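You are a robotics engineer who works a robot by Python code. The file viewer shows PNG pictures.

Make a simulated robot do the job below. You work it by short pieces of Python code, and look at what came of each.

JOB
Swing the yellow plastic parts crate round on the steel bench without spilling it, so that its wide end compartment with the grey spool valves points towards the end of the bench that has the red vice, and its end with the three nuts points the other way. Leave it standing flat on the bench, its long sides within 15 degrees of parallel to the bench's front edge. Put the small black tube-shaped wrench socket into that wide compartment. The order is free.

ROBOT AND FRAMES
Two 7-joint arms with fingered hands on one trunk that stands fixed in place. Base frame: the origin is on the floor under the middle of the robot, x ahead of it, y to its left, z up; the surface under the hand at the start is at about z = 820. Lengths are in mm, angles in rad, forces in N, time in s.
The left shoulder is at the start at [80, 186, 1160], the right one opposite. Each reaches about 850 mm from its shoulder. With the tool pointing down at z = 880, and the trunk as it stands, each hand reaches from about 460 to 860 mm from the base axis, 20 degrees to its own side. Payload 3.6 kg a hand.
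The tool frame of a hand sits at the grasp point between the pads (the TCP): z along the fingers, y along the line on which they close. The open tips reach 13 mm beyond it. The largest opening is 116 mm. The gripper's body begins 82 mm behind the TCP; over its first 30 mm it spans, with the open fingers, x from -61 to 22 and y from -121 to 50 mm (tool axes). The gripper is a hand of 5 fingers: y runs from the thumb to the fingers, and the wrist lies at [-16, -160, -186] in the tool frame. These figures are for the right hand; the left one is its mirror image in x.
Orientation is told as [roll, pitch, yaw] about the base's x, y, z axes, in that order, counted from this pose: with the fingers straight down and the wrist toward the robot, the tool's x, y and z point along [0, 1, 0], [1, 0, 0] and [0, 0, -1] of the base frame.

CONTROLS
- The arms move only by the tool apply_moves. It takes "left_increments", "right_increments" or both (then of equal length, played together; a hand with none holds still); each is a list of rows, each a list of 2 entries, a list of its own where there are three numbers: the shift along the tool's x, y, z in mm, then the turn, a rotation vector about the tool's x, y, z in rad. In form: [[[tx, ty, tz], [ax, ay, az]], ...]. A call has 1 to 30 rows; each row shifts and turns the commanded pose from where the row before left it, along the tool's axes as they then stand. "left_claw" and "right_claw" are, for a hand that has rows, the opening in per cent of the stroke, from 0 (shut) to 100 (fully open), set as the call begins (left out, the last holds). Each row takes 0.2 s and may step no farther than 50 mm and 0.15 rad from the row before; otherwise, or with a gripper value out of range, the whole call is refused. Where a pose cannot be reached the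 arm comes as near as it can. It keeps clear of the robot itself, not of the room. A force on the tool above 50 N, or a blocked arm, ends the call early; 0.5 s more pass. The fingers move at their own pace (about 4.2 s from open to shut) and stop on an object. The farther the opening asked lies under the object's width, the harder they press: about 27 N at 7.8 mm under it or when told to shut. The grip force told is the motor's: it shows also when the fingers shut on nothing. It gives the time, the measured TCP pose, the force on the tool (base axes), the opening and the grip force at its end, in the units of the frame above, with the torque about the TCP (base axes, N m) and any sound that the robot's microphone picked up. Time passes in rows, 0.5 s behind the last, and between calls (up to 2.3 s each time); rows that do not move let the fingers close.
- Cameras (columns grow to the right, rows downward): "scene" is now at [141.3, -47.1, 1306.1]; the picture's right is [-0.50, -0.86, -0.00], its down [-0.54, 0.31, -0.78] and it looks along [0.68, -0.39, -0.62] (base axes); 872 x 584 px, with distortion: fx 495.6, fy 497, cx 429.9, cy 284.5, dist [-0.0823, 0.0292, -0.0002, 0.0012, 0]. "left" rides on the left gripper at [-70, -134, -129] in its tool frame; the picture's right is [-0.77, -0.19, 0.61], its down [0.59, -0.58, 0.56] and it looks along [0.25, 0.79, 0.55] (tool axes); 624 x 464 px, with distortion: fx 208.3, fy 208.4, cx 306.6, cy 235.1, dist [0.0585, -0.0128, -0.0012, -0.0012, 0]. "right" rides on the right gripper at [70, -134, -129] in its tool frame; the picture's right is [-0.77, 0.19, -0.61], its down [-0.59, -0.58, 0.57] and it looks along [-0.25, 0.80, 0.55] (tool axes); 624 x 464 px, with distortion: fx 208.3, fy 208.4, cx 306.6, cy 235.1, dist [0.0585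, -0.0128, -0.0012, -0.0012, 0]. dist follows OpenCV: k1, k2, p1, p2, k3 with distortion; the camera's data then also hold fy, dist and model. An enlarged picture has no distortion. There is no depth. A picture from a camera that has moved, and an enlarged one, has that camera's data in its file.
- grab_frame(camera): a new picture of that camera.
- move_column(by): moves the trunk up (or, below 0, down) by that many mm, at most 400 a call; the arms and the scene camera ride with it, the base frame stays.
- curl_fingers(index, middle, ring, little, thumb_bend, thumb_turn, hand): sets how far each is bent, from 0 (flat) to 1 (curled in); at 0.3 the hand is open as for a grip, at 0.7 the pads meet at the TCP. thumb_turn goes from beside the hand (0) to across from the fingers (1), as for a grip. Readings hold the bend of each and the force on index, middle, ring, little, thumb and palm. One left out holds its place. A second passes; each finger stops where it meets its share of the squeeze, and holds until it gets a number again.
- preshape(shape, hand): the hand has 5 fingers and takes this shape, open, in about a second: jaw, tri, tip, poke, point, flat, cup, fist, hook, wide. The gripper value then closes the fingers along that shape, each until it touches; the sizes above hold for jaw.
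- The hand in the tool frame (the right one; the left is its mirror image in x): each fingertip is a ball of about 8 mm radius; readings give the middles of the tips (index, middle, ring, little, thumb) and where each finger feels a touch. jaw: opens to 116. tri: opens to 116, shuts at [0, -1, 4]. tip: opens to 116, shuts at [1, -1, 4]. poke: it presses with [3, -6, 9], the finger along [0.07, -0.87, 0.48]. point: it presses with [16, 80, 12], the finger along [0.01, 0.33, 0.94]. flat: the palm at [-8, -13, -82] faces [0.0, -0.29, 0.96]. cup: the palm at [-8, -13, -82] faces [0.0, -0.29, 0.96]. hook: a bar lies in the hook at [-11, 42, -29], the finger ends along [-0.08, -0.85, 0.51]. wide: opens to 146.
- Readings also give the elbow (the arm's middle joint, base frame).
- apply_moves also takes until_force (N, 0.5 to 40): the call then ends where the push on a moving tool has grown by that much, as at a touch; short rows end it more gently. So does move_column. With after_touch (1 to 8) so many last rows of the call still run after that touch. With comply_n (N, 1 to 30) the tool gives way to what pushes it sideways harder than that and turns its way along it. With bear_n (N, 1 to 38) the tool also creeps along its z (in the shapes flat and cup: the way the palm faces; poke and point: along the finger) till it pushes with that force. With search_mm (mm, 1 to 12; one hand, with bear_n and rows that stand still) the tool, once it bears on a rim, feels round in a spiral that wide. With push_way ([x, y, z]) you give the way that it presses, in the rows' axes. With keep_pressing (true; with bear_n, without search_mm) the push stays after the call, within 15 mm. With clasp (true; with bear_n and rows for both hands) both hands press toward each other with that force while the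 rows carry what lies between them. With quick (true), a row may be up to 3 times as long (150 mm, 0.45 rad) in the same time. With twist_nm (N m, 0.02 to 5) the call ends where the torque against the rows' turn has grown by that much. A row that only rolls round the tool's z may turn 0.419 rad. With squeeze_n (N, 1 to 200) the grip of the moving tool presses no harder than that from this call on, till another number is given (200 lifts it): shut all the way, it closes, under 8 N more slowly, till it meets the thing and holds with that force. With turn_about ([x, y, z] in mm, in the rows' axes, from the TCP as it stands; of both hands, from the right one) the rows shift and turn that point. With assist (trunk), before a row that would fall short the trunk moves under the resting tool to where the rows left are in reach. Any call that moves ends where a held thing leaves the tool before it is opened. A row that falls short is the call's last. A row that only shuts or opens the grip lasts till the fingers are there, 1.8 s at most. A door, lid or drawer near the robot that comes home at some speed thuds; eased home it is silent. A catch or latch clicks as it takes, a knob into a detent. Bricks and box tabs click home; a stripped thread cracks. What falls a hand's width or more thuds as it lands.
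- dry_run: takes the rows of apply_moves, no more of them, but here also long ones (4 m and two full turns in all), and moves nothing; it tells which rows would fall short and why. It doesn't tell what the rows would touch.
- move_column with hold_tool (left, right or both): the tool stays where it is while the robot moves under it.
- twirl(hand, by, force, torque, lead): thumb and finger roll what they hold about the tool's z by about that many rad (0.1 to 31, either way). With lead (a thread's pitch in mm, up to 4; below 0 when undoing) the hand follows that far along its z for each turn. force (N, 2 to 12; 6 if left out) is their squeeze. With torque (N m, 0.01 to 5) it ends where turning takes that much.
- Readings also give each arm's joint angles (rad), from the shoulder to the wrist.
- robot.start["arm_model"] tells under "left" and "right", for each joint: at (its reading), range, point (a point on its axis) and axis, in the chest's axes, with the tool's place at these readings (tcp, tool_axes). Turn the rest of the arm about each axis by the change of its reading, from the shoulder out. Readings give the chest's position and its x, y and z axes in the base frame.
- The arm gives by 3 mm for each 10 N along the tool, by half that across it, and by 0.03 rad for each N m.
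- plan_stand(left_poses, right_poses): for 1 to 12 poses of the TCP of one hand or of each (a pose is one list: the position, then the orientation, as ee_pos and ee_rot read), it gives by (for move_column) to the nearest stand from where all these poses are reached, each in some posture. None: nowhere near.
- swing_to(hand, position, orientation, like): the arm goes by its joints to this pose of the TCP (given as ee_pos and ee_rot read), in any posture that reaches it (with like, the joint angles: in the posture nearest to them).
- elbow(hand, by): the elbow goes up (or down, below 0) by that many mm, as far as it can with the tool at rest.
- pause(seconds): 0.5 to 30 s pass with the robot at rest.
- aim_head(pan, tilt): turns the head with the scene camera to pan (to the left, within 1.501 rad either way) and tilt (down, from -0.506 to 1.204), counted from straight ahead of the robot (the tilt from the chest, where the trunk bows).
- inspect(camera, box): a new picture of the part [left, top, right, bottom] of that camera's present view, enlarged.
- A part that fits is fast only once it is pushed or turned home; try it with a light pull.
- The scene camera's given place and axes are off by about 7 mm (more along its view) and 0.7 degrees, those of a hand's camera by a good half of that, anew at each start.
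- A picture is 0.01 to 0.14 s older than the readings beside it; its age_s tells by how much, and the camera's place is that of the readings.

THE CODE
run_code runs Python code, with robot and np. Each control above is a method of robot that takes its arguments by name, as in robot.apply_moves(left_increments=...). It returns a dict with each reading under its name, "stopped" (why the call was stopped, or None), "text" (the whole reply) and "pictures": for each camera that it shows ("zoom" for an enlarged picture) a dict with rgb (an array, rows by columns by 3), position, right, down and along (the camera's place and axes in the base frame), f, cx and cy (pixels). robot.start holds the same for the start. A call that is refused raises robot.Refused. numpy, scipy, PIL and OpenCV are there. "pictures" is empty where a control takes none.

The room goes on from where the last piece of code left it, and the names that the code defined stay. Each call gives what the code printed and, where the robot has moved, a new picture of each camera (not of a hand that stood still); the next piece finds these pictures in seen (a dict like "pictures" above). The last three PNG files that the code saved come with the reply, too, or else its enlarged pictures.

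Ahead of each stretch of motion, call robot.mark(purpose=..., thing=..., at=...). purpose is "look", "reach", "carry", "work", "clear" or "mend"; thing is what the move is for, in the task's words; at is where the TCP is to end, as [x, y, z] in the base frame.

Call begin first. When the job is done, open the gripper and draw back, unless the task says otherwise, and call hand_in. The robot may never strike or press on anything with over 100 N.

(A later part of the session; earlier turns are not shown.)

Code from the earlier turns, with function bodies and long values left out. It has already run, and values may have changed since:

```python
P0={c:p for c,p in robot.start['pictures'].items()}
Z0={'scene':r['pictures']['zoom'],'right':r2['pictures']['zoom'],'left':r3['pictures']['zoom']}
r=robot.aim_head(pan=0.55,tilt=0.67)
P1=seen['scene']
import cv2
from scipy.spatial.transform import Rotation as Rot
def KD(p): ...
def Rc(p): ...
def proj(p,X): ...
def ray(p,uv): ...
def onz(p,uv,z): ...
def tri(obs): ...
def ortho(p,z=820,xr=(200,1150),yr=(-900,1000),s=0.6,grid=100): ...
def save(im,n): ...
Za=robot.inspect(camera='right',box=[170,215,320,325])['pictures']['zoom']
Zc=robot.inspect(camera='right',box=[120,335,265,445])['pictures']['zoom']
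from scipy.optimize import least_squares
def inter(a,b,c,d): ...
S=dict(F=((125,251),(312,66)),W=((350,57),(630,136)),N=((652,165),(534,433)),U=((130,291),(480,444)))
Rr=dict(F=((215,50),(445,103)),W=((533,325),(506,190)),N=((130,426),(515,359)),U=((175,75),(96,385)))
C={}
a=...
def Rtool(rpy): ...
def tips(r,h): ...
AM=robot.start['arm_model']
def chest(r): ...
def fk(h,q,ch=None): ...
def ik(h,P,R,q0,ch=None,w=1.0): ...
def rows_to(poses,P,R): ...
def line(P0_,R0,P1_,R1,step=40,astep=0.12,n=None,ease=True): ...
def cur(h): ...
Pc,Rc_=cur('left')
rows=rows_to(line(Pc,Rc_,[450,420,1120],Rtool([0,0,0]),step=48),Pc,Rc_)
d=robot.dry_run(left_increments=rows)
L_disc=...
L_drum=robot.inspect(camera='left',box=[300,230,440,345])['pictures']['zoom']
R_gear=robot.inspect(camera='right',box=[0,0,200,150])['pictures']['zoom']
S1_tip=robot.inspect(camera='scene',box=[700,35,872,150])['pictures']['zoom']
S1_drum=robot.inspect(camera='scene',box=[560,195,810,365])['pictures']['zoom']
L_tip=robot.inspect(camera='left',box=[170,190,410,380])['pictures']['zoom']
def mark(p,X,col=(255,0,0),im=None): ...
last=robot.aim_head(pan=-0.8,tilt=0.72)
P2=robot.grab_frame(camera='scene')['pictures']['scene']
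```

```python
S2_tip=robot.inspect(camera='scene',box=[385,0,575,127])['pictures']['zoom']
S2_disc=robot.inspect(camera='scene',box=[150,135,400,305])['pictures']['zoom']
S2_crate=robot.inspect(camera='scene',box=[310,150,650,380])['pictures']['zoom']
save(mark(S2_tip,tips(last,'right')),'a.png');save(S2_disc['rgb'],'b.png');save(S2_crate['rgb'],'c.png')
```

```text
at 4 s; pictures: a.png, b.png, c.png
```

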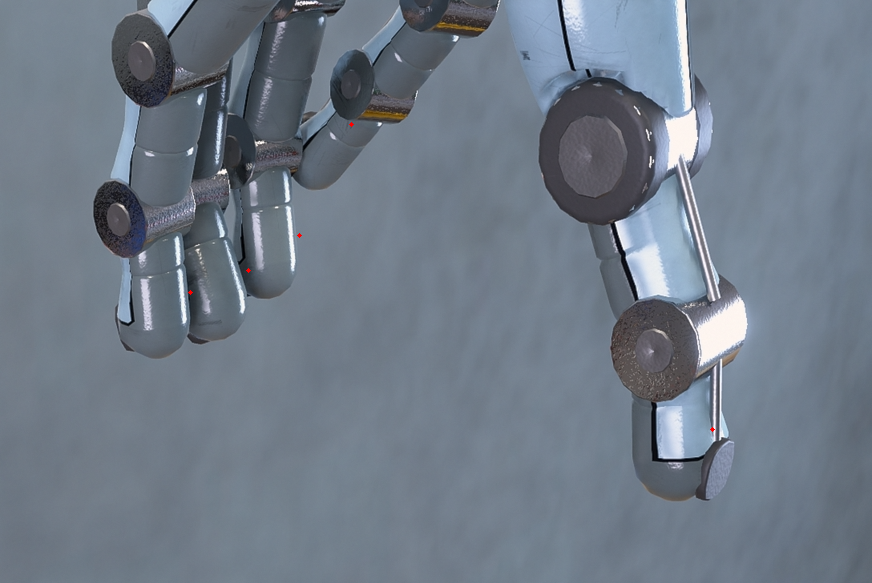

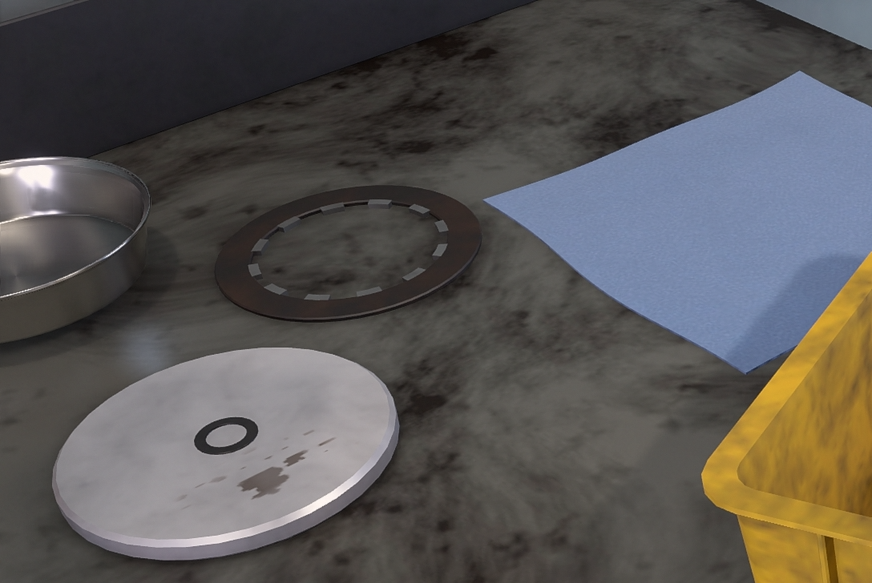

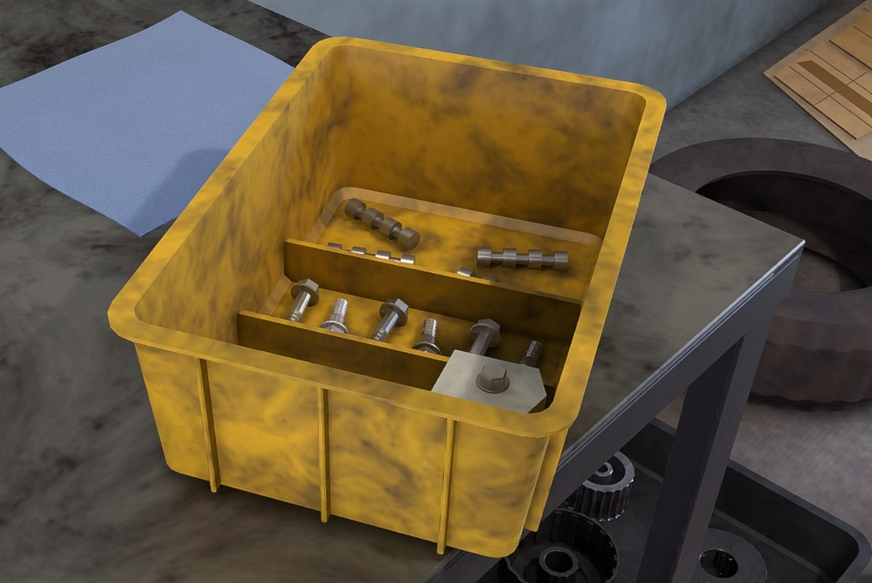

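```python
CAL={c:np.zeros(6) for c in ['scene','left','right']}
def fix(p,c,cal=None):
    x=(cal or CAL)[c];R=Rc(p)
    u,_,vt=np.linalg.svd(R);R=u@vt
    q=dict(p);q['position']=p['position']+R.T@x[:3]
    Rn=Rot.from_rotvec(x[3:]).as_matrix()@R
    q['right'],q['down'],q['along']=Rn;return q
tl=tips(last,'left');tr=tips(last,'right')
known=[('scene',S1_tip,(296,80),tl[3]),('scene',S1_tip,(356,203),tl[2]),('scene',S1_tip,(457,246),tl[1]),('scene',S1_tip,(537,466),tl[4]),
('scene',S2_tip,(153,323),tr[0]),('scene',S2_tip,(213,307),tr[1]),('scene',S2_tip,(266,268),tr[2]),('scene',S2_tip,(320,162),tr[3]),('scene',S2_tip,(674,460),tr[4]),
('scene',P0['scene'],(89.5,80),tl[0]),('scene',P0['scene'],(75,123.3),tl[4]),
('left',L_tip,(340,102),tl[0]),('left',L_tip,(308,125),tl[1]),('left',L_tip,(277,141),tl[2]),
('right',Za,(562,62),tr[0]),('right',Za,(607,103),tr[1])]
feat={'disc':[('scene',S2_disc,(226,435.5)),('scene',P0['scene'],(343.5,264.5)),('right',P0['right'],(221,201)),('left',L_disc,(361.5,287))],
'cloth2':[('scene',S2_disc,(484,200)),('right',Za,(480,44)),('left',L_disc,(512,30))],
'cloth1':[('scene',S2_disc,(746,373)),('scene',Z0['scene'],(137,202)),('right',Za,(379,229))],
'gear':[('scene',S1_drum,(162,311)),('right',R_gear,(241,274)),('left',L_drum,(179,335))],
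'pk1':[('scene',S1_drum,(256,53)),('right',R_gear,(493,257)),('left',L_drum,(72,71))],
'pk2':[('scene',S1_drum,(176,173)),('right',R_gear,(369,260)),('left',L_drum,(106,197))],
'block':[('scene',S2_crate,(493,372)),('scene',Z0['scene'],(448,380)),('right',Zc,(395,206))]}
S2=dict(F=((122,290),(312,47)),W=((345,37),(640,84)),N=((665,108),(579,412)),U=((135,336),(520,433)))
for k in ['FU','FW','NW','NU']:
    feat[k]=[('scene',Z0['scene'],inter(*S[k[0]],*S[k[1]])),('scene',S2_crate,inter(*S2[k[0]],*S2[k[1]])),('right',Z0['right'],inter(*Rr[k[0]],*Rr[k[1]]))]
def BA(extra=None):
    names=list(feat)
    X0=np.concatenate([tri([(fix(p,c),uv) for c,p,uv in feat[n]])[0] for n in names])
    def f(x):
        cal={'scene':x[:6],'left':x[6:12],'right':x[12:18]};res=[]
        for c,k in [('scene',1),('left',.55),('right',.55)]:
            res+=list(cal[c][:3]/(k*np.array([4,4,7])));res+=list(cal[c][3:]/(k*0.008))
        for c,p,uv,X in known:
            d=np.linalg.norm(X-p['position'])
            res+=list((proj(fix(p,c,cal),X)[0]-uv)/p['f']*d/1.5)
        XX=dict(zip(names,x[18:].reshape(-1,3)))
        for n in names:
            for c,p,uv in feat[n]:
                res+=list((proj(fix(p,c,cal),XX[n])[0]-uv)/p['f']/0.0018)
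        zs=np.array([XX[k][2] for k in ['FU','FW','NW','NU']]);res+=list((zs-zs.mean())/1.0)
        if extra: res+=extra(XX)
        return np.array(res)
    s=least_squares(f,np.r_[CAL['scene'],CAL['left'],CAL['right'],X0],x_scale='jac')
    cov=np.linalg.inv(s.jac.T@s.jac);sd=np.sqrt(np.diag(cov))
    CAL.update({'scene':s.x[:6],'left':s.x[6:12],'right':s.x[12:18]})
    print('cost',s.cost,len(s.fun),np.abs(s.fun).max());print(CAL)
    XX=dict(zip(names,s.x[18:].reshape(-1,3)))
    for i,n in enumerate(names): print(n,XX[n].round(1),sd[18+3*i:21+3*i].round(1))
    return XX
XX=BA()
for a_,b_ in [('FU','FW'),('NU','NW'),('FU','NU'),('FW','NW')]:
    d=XX[b_]-XX[a_];print(a_,b_,np.linalg.norm(d),np.degrees(np.arctan2(d[1],d[0])))
```

```text
cost 22.425623321274205 122 2.5290273257493183
{'scene': array([ 5.678,  2.505,  5.867, -0.02 , -0.002, -0.003]), 'left': array([ 1.701,  1.055,  3.837,  0.002, -0.   , -0.002]), 'right': array([ 3.098,  1.975, -3.557,  0.005, -0.003,  0.008])}
disc [ 785.1 -268.3  836.3] [3.5 1.2 2.8]
cloth2 [ 905.  -483.7  823.4] [4.9 2.6 3.5]
cloth1 [ 669.1 -478.1  820.7] [3.8 2.4 3.7]
gear [789.  121.5 849.7] [3.3 1.4 2.8]
pk1 [1106.4  147.   828.2] [6.3 2.3 3.5]
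pk2 [944.1 151.9 829. ] [4.7 1.9 3.2]
block [ 382.8 -477.5  876.3] [1.4 1.8 2.5]
FU [ 502.8 -321.7  930.1] [1.7 1.1 1.8]
FW [ 633.4 -616.5  929.1] [2.9 2.8 2. ]
NW [ 430.9 -707.9  929.4] [1.8 3.2 2. ]
NU [ 300.  -412.8  928.7] [0.9 1.4 1.8]
FU FW 322.41198423069 -66.10097751939587
NU NW 322.78108071295287 -66.0795622664771
FU NU 222.25844011284485 -155.79616977675374
FW NW 222.13624055285328 -155.70059028667234
at 4 s; pictures: none, as the robot has not moved
```

```python
cc=np.mean([XX[k] for k in ['FU','FW','NW','NU']],0);th0=np.radians(-65.95)
def Rz(a): return Rot.from_euler('z',a).as_matrix()
def tocrate(X,c=cc,th=th0): return Rz(th).T@(np.array(X)-np.r_[c[:2],820])
def fromcrate(x,c=cc,th=th0): return np.atleast_2d(x)@Rz(th).T+np.r_[c[:2],820]
p=fix(S2_crate,'scene');pr=fix(Z0['right'],'right')
print(cc)
for n,uv in dict(inW=(490,67),inU=(330,368),inF=(230,170),inN=(610,232)).items(): print(n,tocrate(onz(p,uv,929.5)))
for n,uv in dict(b1=(180,474),rib1=(215,493),rib2=(325,523),rib3=(441,556),b2=(495,558),rib4=(535,532)).items(): print(n,tocrate(onz(p,uv,820)),onz(p,uv,820))
for n,(u1,u2) in dict(div3F=((286,239),(359,140)),div2F=((238,312),(292,130))).items():
    X,e=tri([(p,u1),(pr,u2)]);print(n,tocrate(X),e)
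for uv in [(805,242),(425,581)]: print('edge',onz(p,uv,820))
save(ortho(fix(P2,'scene'),xr=(250,950),yr=(-850,100),s=1.1,grid=50),'o1.png')
save(ortho(fix(P0['right'],'right'),xr=(250,950),yr=(-850,100),s=1.1,grid=50),'o2.png')
```

```text
[ 466.775 -514.718  929.315]
inW [151.957  -2.181 109.5  ]
inU [-150.517   -1.351  109.5  ]
inF [-13.352 104.393 109.5  ]
inN [  -1.844 -101.957  109.5  ]
b1 [-139.777   85.202    0.   ] [ 487.617 -352.352  820.   ]
rib1 [-146.039   62.384    0.   ] [ 464.228 -355.933  820.   ]
rib2 [-146.073    1.626    0.   ] [ 408.731 -380.663  820.   ]
rib3 [-146.95   -59.514    0.   ] [ 352.541 -404.779  820.   ]
b2 [-139.115  -84.945    0.   ] [ 332.511 -422.297  820.   ]
rib4 [-115.74  -100.022    0.   ] [ 328.269 -449.788  820.   ]
div3F [32.082 89.537 36.325] [0.01050471064019617, 0.010504710640255733]
div2F [-39.282  91.859  32.201] [0.2180013243085453, 0.2180013243085583]
edge [ 348.805 -778.449  820.   ]
edge [ 348.222 -387.254  820.   ]
at 4 s; pictures: o1.png, o2.png
```

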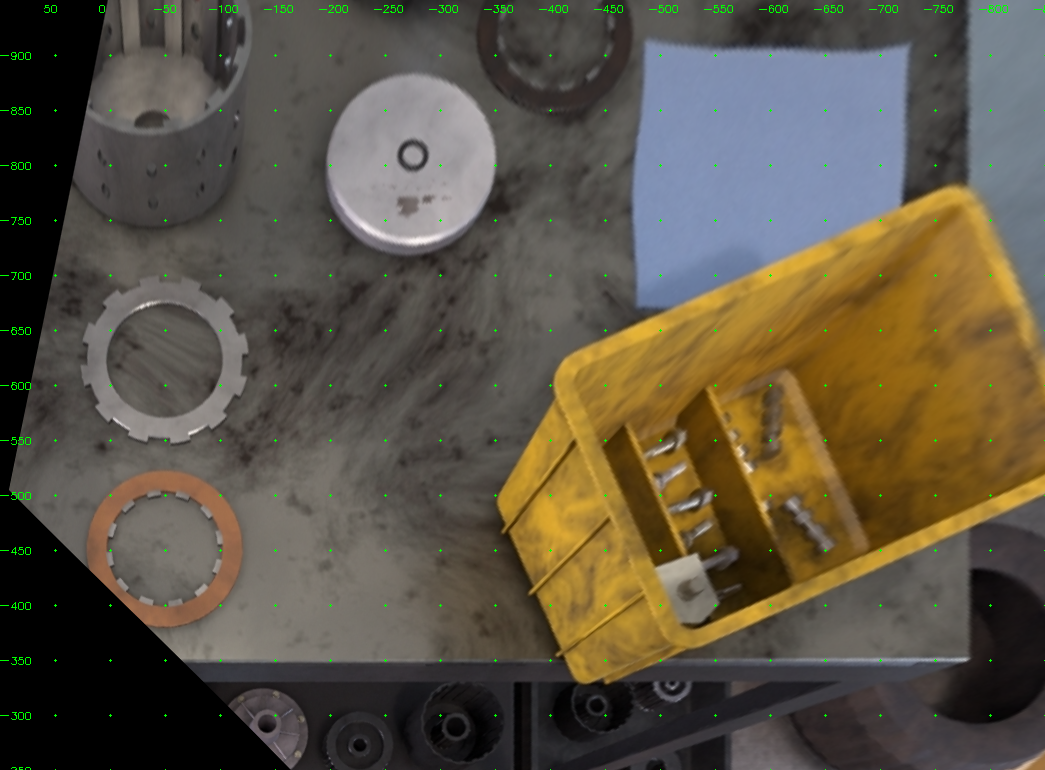

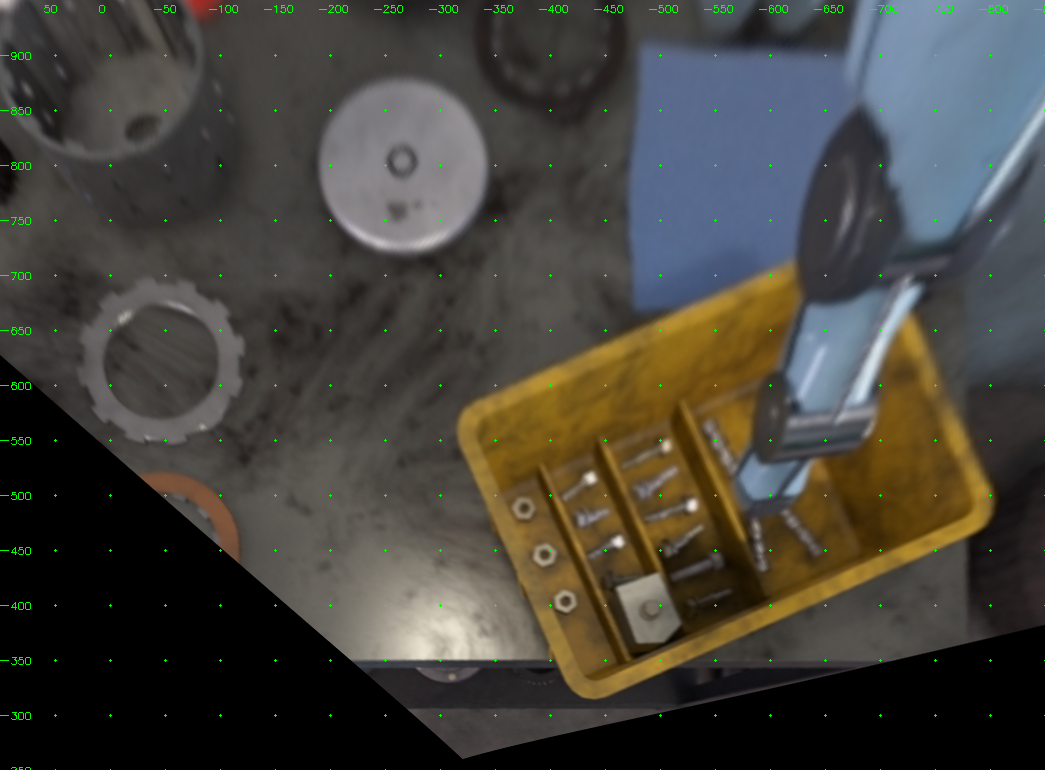

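```python
from scipy.interpolate import CubicSpline
def R2(a): return np.array([[np.cos(a),-np.sin(a)],[np.sin(a),np.cos(a)]])
ang=np.linspace(0,2*np.pi,60,endpoint=False);circ=np.c_[np.cos(ang),np.sin(ang)]
OBS=np.vstack([np.c_[np.full(25,669),np.linspace(-478,-720,25)],np.c_[np.linspace(669,800,10),np.full(10,-476)],[790,-270]+73*circ,[452,-50]+71*circ,[623,-53]+77*circ])
def sdf(c,th,pts=None):
    q=np.abs(((OBS if pts is None else pts)-c)@R2(th))-np.array([146-18,99-18])
    return np.linalg.norm(np.maximum(q,0),axis=1)+np.minimum(q.max(1),0)-18
def grip_tau(cs,ths,g,cof,rho):
    cf=np.array([c+R2(t)@cof for c,t in zip(cs,ths)]);v=np.diff(cf,axis=0)/np.diff(ths)[:,None];tm=(ths[1:]+ths[:-1])/2
    d=np.array([R2(t)@(g-cof) for t in tm]);n=np.sqrt((v**2).sum(1)+rho**2)
    return (rho**2-(d[:,0]*v[:,1]-d[:,1]*v[:,0]))/n,(v*d).sum(1)/np.linalg.norm(d,axis=1)
def plan(c0,t0,g,cof=np.array([-15,-10.]),rho=135,t1=np.pi/2,xend=470,clear=18,nk=5,N=40,ws=0.12):
    tk=np.linspace(t0,t1,nk+1);ths=np.linspace(t0,t1,N)
    def sp(x): return CubicSpline(tk,np.vstack([c0,x.reshape(-1,2)]))
    def f(x):
        s=sp(x);cs=s(ths);tau,u=grip_tau(cs,ths,g,cof,rho)
        cl=np.array([sdf(c,t).min() for c,t in zip(cs,ths)])
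        return np.r_[tau,0.25*np.minimum(u,0),0.08*u,ws*s(ths,2).ravel(),8*np.maximum(clear-cl,0),20*max(xend-cs[-1,0],0),8*max(40-cl[-1],0),3*np.maximum(450-cs[:,0],0)]
    x0=np.linspace(c0,[480,-340],nk+1)[1:].ravel()
    s=sp(least_squares(f,x0).x);return s,ths
for lat in [-21,40]:
    g=np.array([151.,lat]);s,ths=plan(cc[:2],th0,g)
    cs=s(ths);tau,u=grip_tau(cs,ths,g,np.array([-15,-10.]),135)
    print(lat)
    for i in list(range(0,39,4))+[38]: print(round(np.degrees(ths[i])),cs[i].round(),(cs[i]+R2(ths[i])@g).round(),'tau/F',round(tau[i]),'pull',round(u[i]),'clear',round(sdf(cs[i],ths[i]).min()))
```

```text
-21
-66 [ 467. -515.] [ 509. -661.] tau/F 29 pull -75 clear 58
-50 [ 479. -483.] [ 560. -612.] tau/F 31 pull -56 clear 28
-34 [ 487. -453.] [ 600. -554.] tau/F 22 pull -31 clear 18
-18 [ 495. -423.] [ 632. -490.] tau/F 12 pull 11 clear 36
-2 [ 508. -394.] [ 659. -420.] tau/F 14 pull 71 clear 17
14 [ 528. -365.] [ 679. -349.] tau/F 38 pull 92 clear 43
30 [ 540. -339.] [ 681. -281.] tau/F 55 pull 54 clear 32
46 [ 535. -317.] [ 655. -223.] tau/F 49 pull 16 clear 18
62 [ 516. -304.] [ 605. -180.] tau/F 37 pull -7 clear 26
78 [ 490. -300.] [ 542. -156.] tau/F 30 pull -24 clear 20
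86 [ 476. -302.] [ 507. -153.] tau/F 30 pull -34 clear 33
40
-66 [ 467. -515.] [ 565. -636.] tau/F 15 pull -49 clear 58
-50 [ 477. -484.] [ 605. -574.] tau/F 18 pull -22 clear 30
-34 [ 486. -455.] [ 633. -507.] tau/F 14 pull 9 clear 18
-18 [ 496. -425.] [ 652. -434.] tau/F 9 pull 52 clear 34
-2 [ 511. -392.] [ 663. -357.] tau/F 15 pull 108 clear 15
14 [ 530. -355.] [ 667. -280.] tau/F 43 pull 120 clear 52
30 [ 539. -324.] [ 650. -214.] tau/F 64 pull 64 clear 25
46 [ 530. -304.] [ 606. -168.] tau/F 54 pull 12 clear 22
62 [ 508. -299.] [ 544. -147.] tau/F 40 pull -19 clear 18
78 [ 484. -307.] [ 476. -151.] tau/F 38 pull -45 clear 28
86 [ 473. -316.] [ 443. -163.] tau/F 41 pull -62 clear 47
at 4 s; pictures: none, as the robot has not moved
```

```python
g=np.array([150.,40]);s,ths=plan(cc[:2],th0,g)
def Ry_(yaw): return Rtool([0,0,yaw])
G0=np.r_[cc[:2]+R2(th0)@g,900]
Pc,Rc_=cur('right')
poses=[(G0+[0,0,100],Ry_(th0)),(G0,Ry_(th0))]
for t in np.linspace(th0,np.pi/2,21)[1:]:
    lag=np.radians(20)*np.clip((t+0.2)/0.8,0,1)
    poses.append((np.r_[s(t)+R2(t)@g,900],Ry_(t+lag)))
d=robot.dry_run(right_increments=rows_to(poses,Pc,Rc_));print(d['text'])
q=np.array(last['right_joint angles'])
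for P,R_ in line(Pc,Rc_,*poses[0],n=5,ease=False)+poses[1:]:
    q,e=ik('right',P,R_,q);print(P.round(),q,round(e,1),fk('right',q)[2][[3,5]].round().ravel())
```

```text
every row is in reach
right fingertips at the last pose, as now bent (base frame): [[397.0, -113.0, 895.0], [415.0, -107.0, 895.0], [431.0, -101.0, 900.0], [446.0, -95.0, 920.0], [451.0, -235.0, 896.0]]
[ 444. -473. 1123.] [-0.139  1.481  0.906  1.96   1.332 -1.461  0.471] 0.0 [  59. -507. 1136.  285. -452. 1309.]
[ 474. -514. 1092.] [-0.14   1.552  0.718  1.89   1.161 -1.365  0.693] 0.0 [  68. -507. 1153.  324. -457. 1279.]
[ 504. -554. 1062.] [-0.074  1.723  0.396  1.761  1.081 -1.227  0.985] 0.0 [  88. -501. 1196.  371. -465. 1248.]
[ 534. -595. 1031.] [ 0.49   1.5   -0.053  1.592  0.794 -1.434  1.034] 0.0 [ 147. -496. 1136.  425. -477. 1217.]
[ 564. -635. 1000.] [ 0.764  1.322 -0.25   1.301  0.561 -1.49   1.084] 0.0 [ 206. -473. 1109.  484. -496. 1186.]
[ 564. -635.  900.] [ 0.62   1.226 -0.284  1.279  0.475 -1.338  1.203] 0.0 [ 197. -468. 1065.  484. -496. 1086.]
[ 585. -606.  900.] [ 0.625  1.216 -0.295  1.329  0.5   -1.288  1.137] 0.0 [ 199. -467. 1063.  487. -478. 1086.]
[ 603. -575.  900.] [ 0.628  1.208 -0.306  1.375  0.532 -1.238  1.067] 0.0 [ 200. -465. 1061.  489. -462. 1086.]
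[ 619. -543.  900.] [ 0.633  1.2   -0.318  1.419  0.57  -1.188  0.992] 0.0 [ 202. -464. 1059.  490. -446. 1086.]
[ 631. -509.  900.] [ 0.639  1.191 -0.331  1.459  0.613 -1.139  0.912] 0.0 [ 204. -462. 1057.  491. -431. 1086.]
[ 642. -475.  900.] [ 0.649  1.181 -0.347  1.494  0.663 -1.092  0.826] 0.0 [ 207. -460. 1055.  492. -416. 1086.]
[ 650. -439.  900.] [ 0.663  1.169 -0.365  1.523  0.719 -1.049  0.733] 0.0 [ 211. -457. 1054.  493. -402. 1086.]
[ 656. -402.  900.] [ 0.684  1.152 -0.386  1.546  0.782 -1.01   0.631] 0.0 [ 217. -454. 1052.  496. -386. 1086.]
[ 661. -365.  900.] [ 0.707  1.14  -0.406  1.536  0.922 -0.942  0.426] 0.0 [ 223. -450. 1052.  501. -380. 1086.]
[ 665. -326.  900.] [ 0.744  1.11  -0.423  1.506  1.078 -0.907  0.189] 0.0 [ 233. -444. 1049.  511. -373. 1086.]
[ 666. -289.  900.] [ 0.785  1.064 -0.431  1.459  1.237 -0.915 -0.065] 0.0 [ 246. -433. 1045.  524. -365. 1086.]
[ 663. -254.  900.] [ 0.826  1.01  -0.429  1.405  1.38  -0.965 -0.313] 0.0 [ 260. -421. 1040.  538. -355. 1086.]
[ 653. -222.  900.] [ 0.862  0.958 -0.423  1.353  1.502 -1.046 -0.537] 0.0 [ 272. -408. 1037.  551. -346. 1086.]
[ 637. -196.  900.] [ 0.888  0.92  -0.421  1.322  1.597 -1.139 -0.718] 0.0 [ 281. -398. 1034.  559. -337. 1086.]
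[ 614. -174.  900.] [ 0.883  0.908 -0.422  1.358  1.65  -1.2   -0.801] 0.0 [ 282. -396. 1031.  557. -325. 1086.]
[ 587. -159.  900.] [ 0.867  0.908 -0.419  1.407  1.705 -1.264 -0.877] 0.0 [ 279. -397. 1028.  550. -316. 1086.]
[ 556. -149.  900.] [ 0.843  0.916 -0.414  1.464  1.76  -1.33  -0.95 ] 0.0 [ 273. -400. 1025.  541. -310. 1086.]
[ 524. -146.  900.] [ 0.814  0.932 -0.406  1.523  1.817 -1.399 -1.024] 0.0 [ 266. -406. 1022.  530. -307. 1086.]
[ 490. -149.  900.] [ 0.781  0.953 -0.395  1.579  1.874 -1.473 -1.102] 0.0 [ 257. -413. 1021.  519. -307. 1086.]
[ 458. -158.  900.] [ 0.748  0.98  -0.383  1.626  1.93  -1.552 -1.186] 0.0 [ 248. -420. 1021.  508. -311. 1086.]
[ 428. -173.  900.] [ 0.715  1.011 -0.37   1.66   1.982 -1.639 -1.28 ] 0.0 [ 238. -428. 1023.  498. -318. 1086.]
at 4 s; pictures: scene
```

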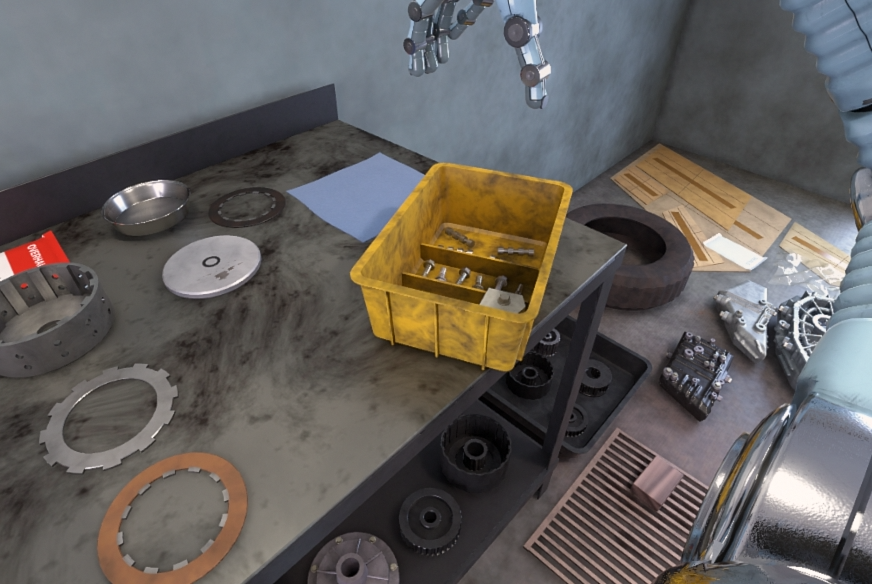

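```python
CMD={h:(np.array(robot.start[h+'_ee_pos'],float),Rtool([0,0,0])) for h in ['left','right']}
def show(r,h):
    print('t',r['time_s'],'stopped',r['stopped'])
    for k in ['ee_pos','ee_rot','ft_force','ft_torque','grip_width','grasp_force','finger forces','fingertips','joint angles','elbow']:
        print(' ',k,r.get(h+'_'+k))
    for k in r:
        if not k.startswith(('left_','right_')) and k not in('text','pictures','time_s','stopped','chest axes','head pan, tilt','trunk travel left (down, up)'): print(' ',k,r[k])
def go(h,poses,claw=None,quiet=False,**kw):
    global last
    rows=rows_to(poses,*CMD[h]);args={h+'_increments':rows,**kw}
    if claw is not None: args[h+'_claw']=claw
    last=robot.apply_moves(**args)
    CMD[h]=(np.array(poses[-1][0],float),poses[-1][1]) if not last['stopped'] else cur(h)
    if not quiet or last['stopped']: show(last,h)
    return last
T=G0+[0,0,85]
robot.mark(purpose='reach',thing='yellow parts crate',at=G0.round().tolist())
go('right',line(*CMD['right'],T,Ry_(th0),step=40,astep=0.13),claw=52);
```

```text
t 7.7 stopped None
  ee_pos [565.0, -634.5, 985.2]
  ee_rot [-0.002, 0.004, -1.151]
  ft_force [-0.3, 0.7, -0.2]
  ft_torque [0.02, 0.01, -0.03]
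  grip_width 60.4
  grasp_force 0.1
  finger forces [0.1, 0.0, 0.0, 0.0, 0.0, 0.0]
  fingertips [[8.9, 38.2, 5.5], [-10.1, 38.4, 3.6], [-27.1, 38.4, 0.0], [-42.9, 40.4, -17.2], [0.0, -38.5, 4.9]]
  joint angles [-0.997, 2.487, 0.408, 1.127, 1.578, -0.745, 1.491]
  elbow [232.0, -402.1, 1280.0]
  right joints allow a turn about the tool's z of [0.175, -0.524]
  chest position [39.1, -1.5, 1145.7]
at 8 s; pictures: scene, right
```

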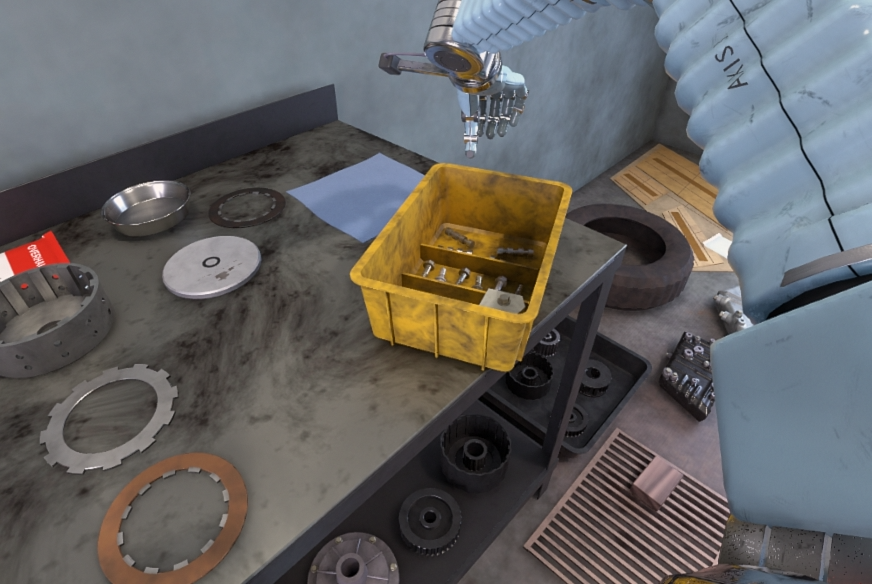

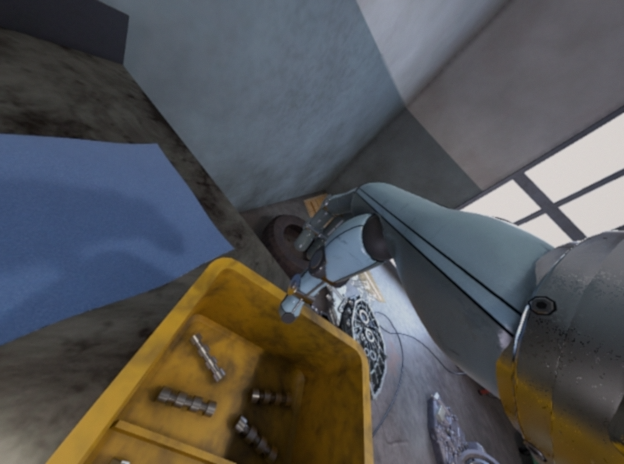

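```python
def rim_pts(c,th,a=161,b=111,z=109.5,rad=22,n=25):
    pts=[]
    for k,(sx,sy) in enumerate([(1,1),(-1,1),(-1,-1),(1,-1)]):
        for t in np.linspace(0,np.pi/2,5)+k*np.pi/2: pts.append([sx*(a-rad)+rad*np.cos(t),sy*(b-rad)+rad*np.sin(t),z])
    pts=np.array(pts+[pts[0]]);out=[]
    for p0,p1 in zip(pts[:-1],pts[1:]):
        m=max(1,int(np.linalg.norm(p1-p0)/10));out+=[p0+(p1-p0)*i/m for i in range(m)]
    return fromcrate(np.array(out),c,th)
R3=seen['right'];S3=seen['scene']
R3z=robot.inspect(camera='right',box=[60,215,400,464])['pictures']['zoom']
pz=fix(R3z,'right')
im=mark(pz,rim_pts(cc,th0));im=mark(pz,rim_pts(cc,th0,151,102,rad=13),(0,255,0),im);im=mark(pz,tips(last,'right'),(0,0,255),im);save(im,'a.png')
Pc,Rc_=CMD['right']
d=robot.dry_run(right_increments=rows_to(poses[1:],Pc,Rc_));print(d['text'])
q=np.array(last['right_joint angles'])
for P,R_ in poses[1:]:
    q,e=ik('right',P,R_,q);print(P.round(),q,round(e,1),fk('right',q)[2][[3,5]].round().ravel())
```

```text
right hand would fall short: row 1, 2, 3, 4, 5, 8, 9, 10, 11, 12, 13, 14, 15, 16, 17, 18, 19, 20, 21 (row 1: joint 1, 2 at its end (1 is at the shoulder); short by 19.0 mm and 0.0 rad; another posture of the arm reaches the last pose; with assist the robot looks for a place from which the rows are in reach)
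right fingertips at the last pose, as now bent (base frame): [[406.0, -140.0, 895.0], [424.0, -134.0, 896.0], [440.0, -127.0, 900.0], [455.0, -119.0, 917.0], [441.0, -209.0, 895.0]]
[ 564. -635.  900.] [-1.152  2.566  0.329  1.177  1.457 -0.571  1.787] 11.1 [ 256. -396. 1256.  474. -493. 1092.]
[ 585. -606.  900.] [-1.152  2.566  0.382  1.207  1.367 -0.528  1.767] 8.2 [ 257. -395. 1257.  479. -477. 1090.]
[ 603. -575.  900.] [-1.152  2.566  0.429  1.238  1.282 -0.483  1.746] 5.5 [ 258. -394. 1257.  483. -461. 1089.]
[ 619. -543.  900.] [-1.152  2.566  0.472  1.269  1.201 -0.434  1.722] 3.2 [ 258. -393. 1258.  487. -446. 1088.]
[ 631. -509.  900.] [-1.152  2.566  0.512  1.301  1.124 -0.384  1.696] 1.6 [ 259. -392. 1258.  489. -431. 1087.]
[ 642. -475.  900.] [-1.152  2.566  0.551  1.334  1.054 -0.332  1.666] 0.8 [ 260. -391. 1259.  491. -416. 1087.]
[ 650. -439.  900.] [-1.152  2.566  0.589  1.366  0.995 -0.279  1.626] 1.2 [ 260. -390. 1259.  492. -402. 1087.]
[ 656. -402.  900.] [-1.152  2.566  0.628  1.397  0.954 -0.227  1.568] 3.2 [ 261. -390. 1260.  493. -387. 1088.]
[ 661. -365.  900.] [-1.152  2.566  0.648  1.406  1.056 -0.105  1.333] 7.3 [ 261. -389. 1260.  495. -380. 1090.]
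[ 665. -326.  900.] [-1.152  2.566  0.674  1.414 -0.39   0.043  2.647] 15.3 [ 261. -389. 1261.  497. -373. 1093.]
[ 666. -289.  900.] [-1.152  2.566  0.709  1.424  0.235  0.139  1.891] 25.8 [ 261. -388. 1261.  499. -363. 1098.]
[ 663. -254.  900.] [-1.152  2.566  0.741  1.435  0.28   0.244  1.717] 36.8 [ 262. -387. 1262.  501. -354. 1103.]
[ 653. -222.  900.] [-1.152  2.566  0.771  1.447  0.257  0.351  1.612] 46.6 [ 262. -387. 1263.  502. -345. 1107.]
[ 637. -196.  900.] [-1.152  2.566  0.796  1.462  0.218  0.454  1.528] 53.0 [ 262. -386. 1263.  503. -337. 1110.]
[ 614. -174.  900.] [-1.152  2.566  0.816  1.489  0.18   0.521  1.475] 51.8 [ 262. -386. 1263.  501. -327. 1110.]
[ 587. -159.  900.] [-1.152  2.566  0.827  1.513  0.146  0.598  1.416] 47.8 [ 262. -385. 1264.  498. -320. 1109.]
[ 556. -149.  900.] [-1.152  2.566  0.831  1.534  0.113  0.683  1.353] 41.7 [ 262. -385. 1264.  495. -314. 1107.]
[ 524. -146.  900.] [-1.152  2.566  0.829  1.55   0.078  0.775  1.285] 34.3 [ 262. -385. 1264.  493. -312. 1104.]
[ 490. -149.  900.] [-1.152  2.566  0.82   1.56   0.042  0.874  1.212] 26.1 [ 262. -386. 1264.  490. -312. 1101.]
[ 458. -158.  900.] [-1.152  2.566  0.805  1.564  0.004  0.978  1.132] 18.0 [ 262. -386. 1263.  488. -314. 1097.]
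[ 428. -173.  900.] [-1.152  2.566  0.783  1.559 -0.039  1.086  1.045] 10.4 [ 262. -386. 1263.  487. -320. 1093.]
at 8 s; pictures: scene, a.png
```

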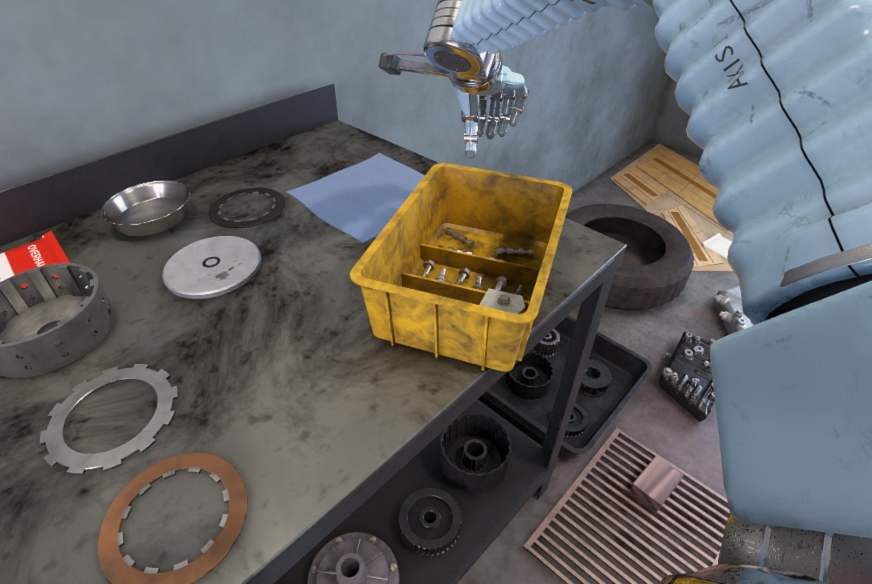

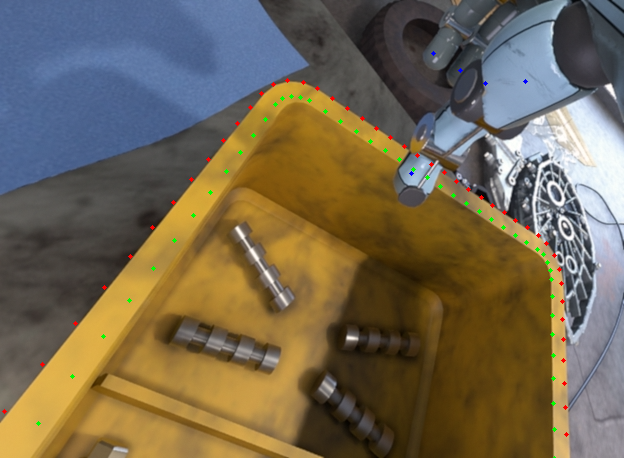

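```python
E3=dict(F=((0,425),(262,92)),W=((310,88),(538,240)),N=((562,285),(568,440)))
feat['FW'].append(('right',R3z,inter(*E3['F'],*E3['W'])));feat['NW'].append(('right',R3z,inter(*E3['N'],*E3['W'])))
feat['div3']=[('scene',S2_crate,(286,239)),('right',Z0['right'],(359,140)),('right',R3z,(104,378))]
feat['cloth3']=[('scene',S2_disc,(800,71)),('right',R3,(157,143.5))]
XX=BA()
robot.mark(purpose='reach',thing='yellow parts crate',at=G0.round().tolist())
last=robot.elbow(hand='right',by=-200);show(last,'right')
d=robot.dry_run(right_increments=rows_to(poses[1:],*CMD['right']));print(d['text'])
```

```text
cost 29.006327597008003 136 2.41124068629806
{'scene': array([ 6.23 ,  2.091,  5.738, -0.019, -0.001, -0.003]), 'left': array([ 1.728,  0.913,  3.788,  0.003,  0.   , -0.003]), 'right': array([ 3.825,  1.121, -3.382,  0.007, -0.   ,  0.007])}
disc [ 784.3 -267.6  836.5] [2.7 1.1 2.4]
cloth2 [ 904.2 -482.7  823.2] [4.1 2.3 3.2]
cloth1 [ 668.4 -477.2  821. ] [3.  1.9 3.2]
gear [787.9 121.6 850.5] [2.8 1.3 2.4]
pk1 [1105.4  147.5  828.1] [5.5 2.1 3.2]
pk2 [943.  152.2 829.4] [4.  1.8 2.8]
block [ 382.6 -476.9  876.6] [0.9 1.1 2. ]
FU [ 502.4 -321.2  930.5] [1.  0.7 1.2]
FW [ 633.5 -615.1  929.1] [0.9 1.1 1.2]
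NW [ 429.6 -704.3  930.4] [0.6 0.8 0.9]
NU [ 299.9 -412.4  929.2] [0.6 0.7 1.1]
div3 [ 562.7 -509.1  854.2] [0.6 0.6 1.5]
cloth3 [ 909.  -725.5  818.4] [7.8 5.7 6.8]
t 8.7 stopped None
  ee_pos [564.8, -636.3, 984.6]
  ee_rot [-0.002, 0.004, -1.151]
  ft_force [0.5, -0.1, -0.1]
  ft_torque [0.01, -0.01, 0.02]
  grip_width 60.4
  grasp_force 0.0
  finger forces [0.1, 0.0, 0.1, 0.0, 0.0, 0.0]
  fingertips [[8.9, 38.2, 5.5], [-10.1, 38.4, 3.6], [-27.1, 38.4, 0.0], [-42.9, 40.4, -17.2], [0.0, -38.5, 4.9]]
  joint angles [-1.107, 2.398, 0.67, 1.121, 1.417, -0.853, 1.478]
  elbow [221.9, -420.9, 1265.3]
  right hand out of reach, approached as far as the arm can row 1
  chest position [39.0, -1.7, 1145.4]
right hand would fall short: row 1, 2, 3, 4, 5, 8, 9, 10, 11, 12, 13, 14, 15, 16, 17, 18, 19, 20, 21 (row 1: joint 1, 2 at its end (1 is at the shoulder); short by 19.0 mm and 0.0 rad; another posture of the arm reaches the last pose; with assist the robot looks for a place from which the rows are in reach)
right fingertips at the last pose, as now bent (base frame): [[406.0, -140.0, 895.0], [424.0, -134.0, 896.0], [440.0, -127.0, 900.0], [455.0, -119.0, 917.0], [441.0, -209.0, 895.0]]
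at 9 s; pictures: scene
```

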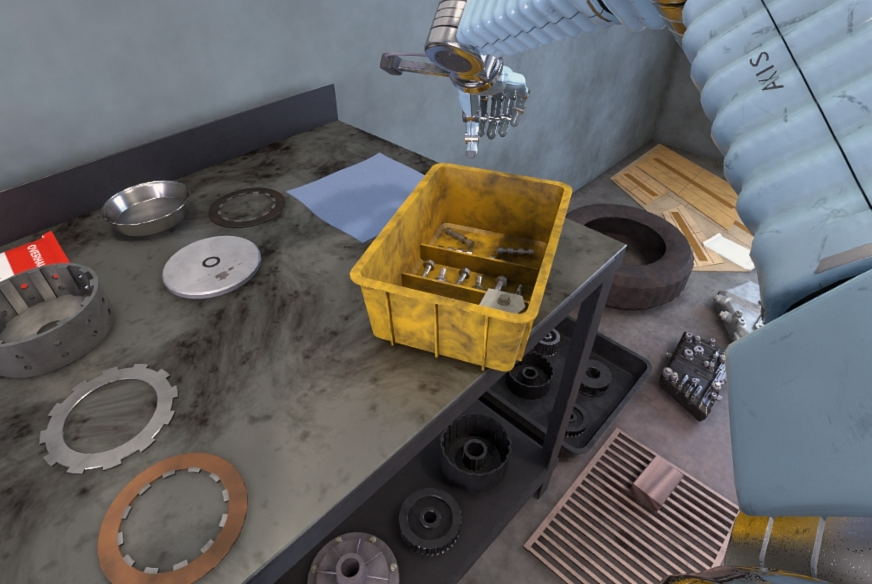

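```python
cc=np.mean([XX[k] for k in ['FU','FW','NW','NU']],0)
dv=XX['FW']-XX['FU']+XX['NW']-XX['NU'];th0=np.arctan2(dv[1],dv[0]);print(cc,np.degrees(th0),np.linalg.norm(dv)/2)
qn=np.array(last['right_joint angles'])
print(fk('right',qn)[0])
for q0 in [[0.764,1.322,-0.25,1.301,0.561,-1.49,1.084],[0.7,1.0,0.2,1.3,0.3,-1.6,1.2],[1.0,1.6,-0.8,1.2,0.8,-1.3,1.1]]:
    qt,e=ik('right',T,Ry_(th0),np.array(q0));print('target',qt,e,fk('right',qt)[2][3])
    for t in np.linspace(0,1,9):
        P,R_,pts=fk('right',qn+(qt-qn)*t)
        tp=P+np.array(last['right_fingertips'])@R_.T
        print(' ',round(t,2),P.round(),tocrate(P,cc,th0).round(),'low tip',tp[:,2].min().round()-8,'rot',np.linalg.norm(Rot.from_matrix(R_@Ry_(th0).T).as_rotvec()).round(2),pts[[3,5]].round().ravel())
c_,Rch=chest(last)
for dz in [-100,-160]:
    q=qn.copy();print('trunk',dz)
    for i,(P,R_) in enumerate(poses[1:]):
        q,e=ik('right',P,R_,q,ch=(c_+[0,0,dz],Rch))
        if i%3==0: print(P.round(),q,round(e,1))
```

```text
[ 466.363 -513.264  929.819] -66.01181730155847 320.58998875127094
[ 564.374 -636.93   984.37 ]
target [ 0.735  1.311 -0.252  1.305  0.551 -1.469  1.105] 0.000306039060482973 [ 204.29  -473.259 1102.432]
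  0.0 [ 564. -637.  984.] [153.  39. 164.] low tip 971.0 rot 0.0 [ 222. -423. 1265.  485. -498. 1171.]
  0.12 [ 522. -700. 1056.] [193. -25. 236.] low tip 1040.0 rot 0.13 [ 180. -442. 1282.  447. -538. 1226.]
  0.25 [ 471. -748. 1093.] [216. -91. 273.] low tip 1074.0 rot 0.22 [ 140. -461. 1280.  406. -573. 1253.]
  0.38 [ 427. -779. 1095.] [ 227. -144.  275.] low tip 1076.0 rot 0.28 [ 109. -479. 1260.  373. -600. 1254.]
  0.5 [ 404. -791. 1070.] [ 228. -170.  250.] low tip 1053.0 rot 0.29 [  94. -493. 1227.  356. -615. 1236.]
  0.62 [ 408. -782. 1033.] [ 222. -162.  213.] low tip 1018.0 rot 0.27 [  96. -502. 1188.  362. -615. 1209.]
  0.75 [ 441. -753.  999.] [ 209. -121.  179.] low tip 985.0 rot 0.21 [ 118. -502. 1150.  389. -597. 1182.]
  0.88 [ 496. -703.  979.] [186. -50. 159.] low tip 965.0 rot 0.12 [ 155. -493. 1119.  434. -557. 1167.]
  1.0 [ 564. -635.  985.] [151.  40. 165.] low tip 971.0 rot 0.0 [ 204. -473. 1102.  485. -496. 1171.]
target [ 0.705  1.109  0.055  1.303  0.291 -1.559  0.906] 0.001531522920713871 [ 222.951 -451.731 1055.439]
  0.0 [ 564. -637.  984.] [153.  39. 164.] low tip 971.0 rot 0.0 [ 222. -423. 1265.  485. -498. 1171.]
  0.12 [ 520. -705. 1062.] [197. -29. 242.] low tip 1045.0 rot 0.13 [ 174. -446. 1280.  443. -541. 1230.]
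  0.25 [ 465. -757. 1101.] [ 222. -101.  281.] low tip 1082.0 rot 0.22 [ 130. -468. 1272.  397. -579. 1258.]
  0.38 [ 417. -790. 1102.] [ 233. -158.  282.] low tip 1083.0 rot 0.28 [  98. -487. 1245.  361. -608. 1258.]
  0.5 [ 392. -804. 1075.] [ 235. -186.  255.] low tip 1057.0 rot 0.29 [  84. -500. 1203.  343. -625. 1237.]
  0.62 [ 397. -795. 1034.] [ 229. -178.  214.] low tip 1018.0 rot 0.27 [  91. -505. 1155.  350. -624. 1205.]
  0.75 [ 433. -764.  996.] [ 215. -132.  176.] low tip 982.0 rot 0.21 [ 119. -500. 1109.  381. -604. 1177.]
  0.88 [ 493. -710.  977.] [190. -56. 157.] low tip 963.0 rot 0.12 [ 165. -483. 1074.  430. -561. 1162.]
  1.0 [ 564. -635.  985.] [151.  40. 165.] low tip 971.0 rot 0.0 [ 223. -452. 1055.  485. -496. 1171.]
target [ 0.963  1.516 -0.781  1.32   0.819 -1.31   1.304] 0.001988254179782487 [ 195.541 -480.543 1164.997]
  0.0 [ 564. -637.  984.] [153.  39. 164.] low tip 971.0 rot 0.0 [ 222. -423. 1265.  485. -498. 1171.]
  0.12 [ 524. -698. 1056.] [192. -23. 236.] low tip 1039.0 rot 0.13 [ 184. -438. 1287.  449. -536. 1225.]
  0.25 [ 474. -745. 1091.] [215. -87. 271.] low tip 1073.0 rot 0.24 [ 147. -454. 1290.  409. -570. 1252.]
  0.38 [ 431. -775. 1093.] [ 225. -138.  273.] low tip 1074.0 rot 0.3 [ 118. -470. 1277.  377. -597. 1254.]
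  0.5 [ 409. -785. 1068.] [ 225. -163.  248.] low tip 1051.0 rot 0.32 [ 102. -484. 1252.  361. -612. 1236.]
  0.62 [ 415. -776. 1030.] [ 219. -154.  210.] low tip 1016.0 rot 0.3 [ 103. -494. 1222.  367. -612. 1208.]
  0.75 [ 447. -746.  996.] [ 205. -112.  176.] low tip 983.0 rot 0.23 [ 121. -498. 1193.  394. -593. 1182.]
  0.88 [ 500. -698.  978.] [182. -44. 158.] low tip 964.0 rot 0.13 [ 154. -494. 1172.  437. -554. 1168.]
  1.0 [ 564. -635.  985.] [151.  40. 165.] low tip 971.0 rot 0.0 [ 196. -481. 1165.  485. -496. 1171.]
trunk -100
[ 564. -635.  900.] [-1.065  2.384  0.673  1.131  1.414 -0.883  1.454] 0.0
[ 619. -543.  900.] [-1.022  2.386  0.727  1.282  1.364 -0.701  1.286] 0.0
[ 650. -439.  900.] [-1.016  2.401  0.798  1.39   1.432 -0.521  1.01 ] 0.0
[ 665. -326.  900.] [-1.152  2.438  1.017  1.354  2.032 -0.4    0.081] 0.0
[ 653. -222.  900.] [-1.152  2.566  1.011  1.246  2.862 -0.602 -0.994] 10.9
[ 587. -159.  900.] [-1.152  2.566  1.114  1.34   2.862 -0.837 -1.256] 22.0
[ 490. -149.  900.] [-1.152  2.481  1.153  1.496  2.862 -1.073 -1.523] 16.6
trunk -160
[ 564. -635.  900.] [-0.95   2.36   0.704  1.086  1.457 -0.995  1.306] 0.0
[ 619. -543.  900.] [-0.917  2.356  0.775  1.241  1.459 -0.822  1.113] 0.0
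[ 650. -439.  900.] [-0.928  2.366  0.87   1.349  1.568 -0.662  0.82 ] 0.0
[ 665. -326.  900.] [-1.118  2.401  1.161  1.312  1.997 -0.588  0.074] 0.0
[ 653. -222.  900.] [-1.152  2.566  1.163  1.12   2.723 -0.783 -0.872] 0.4
[ 587. -159.  900.] [-1.152  2.566  1.217  1.211  2.857 -1.003 -1.22 ] 4.0
[ 490. -149.  900.] [-1.152  2.479  1.275  1.384  2.858 -1.23  -1.449] 0.0
at 9 s; pictures: none, as the robot has not moved
```

```python
g=np.array([149.,40]);G0=np.r_[cc[:2]+R2(th0)@g,900]
T=G0+[0,0,115]
qt,e=ik('right',T,Ry_(th0),np.array([0.75,1.25,-0.15,1.3,0.48,-1.5,1.05]))
robot.mark(purpose='mend',thing='yellow parts crate',at=T.round().tolist())
go('right',line(*CMD['right'],T,Ry_(th0),n=2),quiet=True)
try:
    last=robot.swing_to(hand='right',position=T.tolist(),orientation=[0,0,float(th0)],like=qt.tolist());show(last,'right')
    CMD['right']=(T.copy(),Ry_(th0))
except robot.Refused as ex: print('refused',ex);show(last,'right')
```

```text
t 12.9 stopped None
  ee_pos [564.4, -633.3, 1016.4]
  ee_rot [-0.004, 0.002, -1.153]
  ft_force [-0.1, 0.4, 0.2]
  ft_torque [0.01, 0.0, 0.02]
  grip_width 60.4
  grasp_force 0.1
  finger forces [0.0, 0.0, 0.0, 0.1, 0.0, 0.0]
  fingertips [[8.9, 38.2, 5.5], [-10.1, 38.4, 3.6], [-27.1, 38.4, 0.0], [-42.9, 40.4, -17.2], [0.0, -38.5, 4.9]]
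  joint angles [0.782, 1.26, -0.131, 1.293, 0.469, -1.562, 0.991]
  elbow [211.2, -466.4, 1096.1]
  chest position [38.4, -1.1, 1144.6]
at 13 s; pictures: scene, right
```

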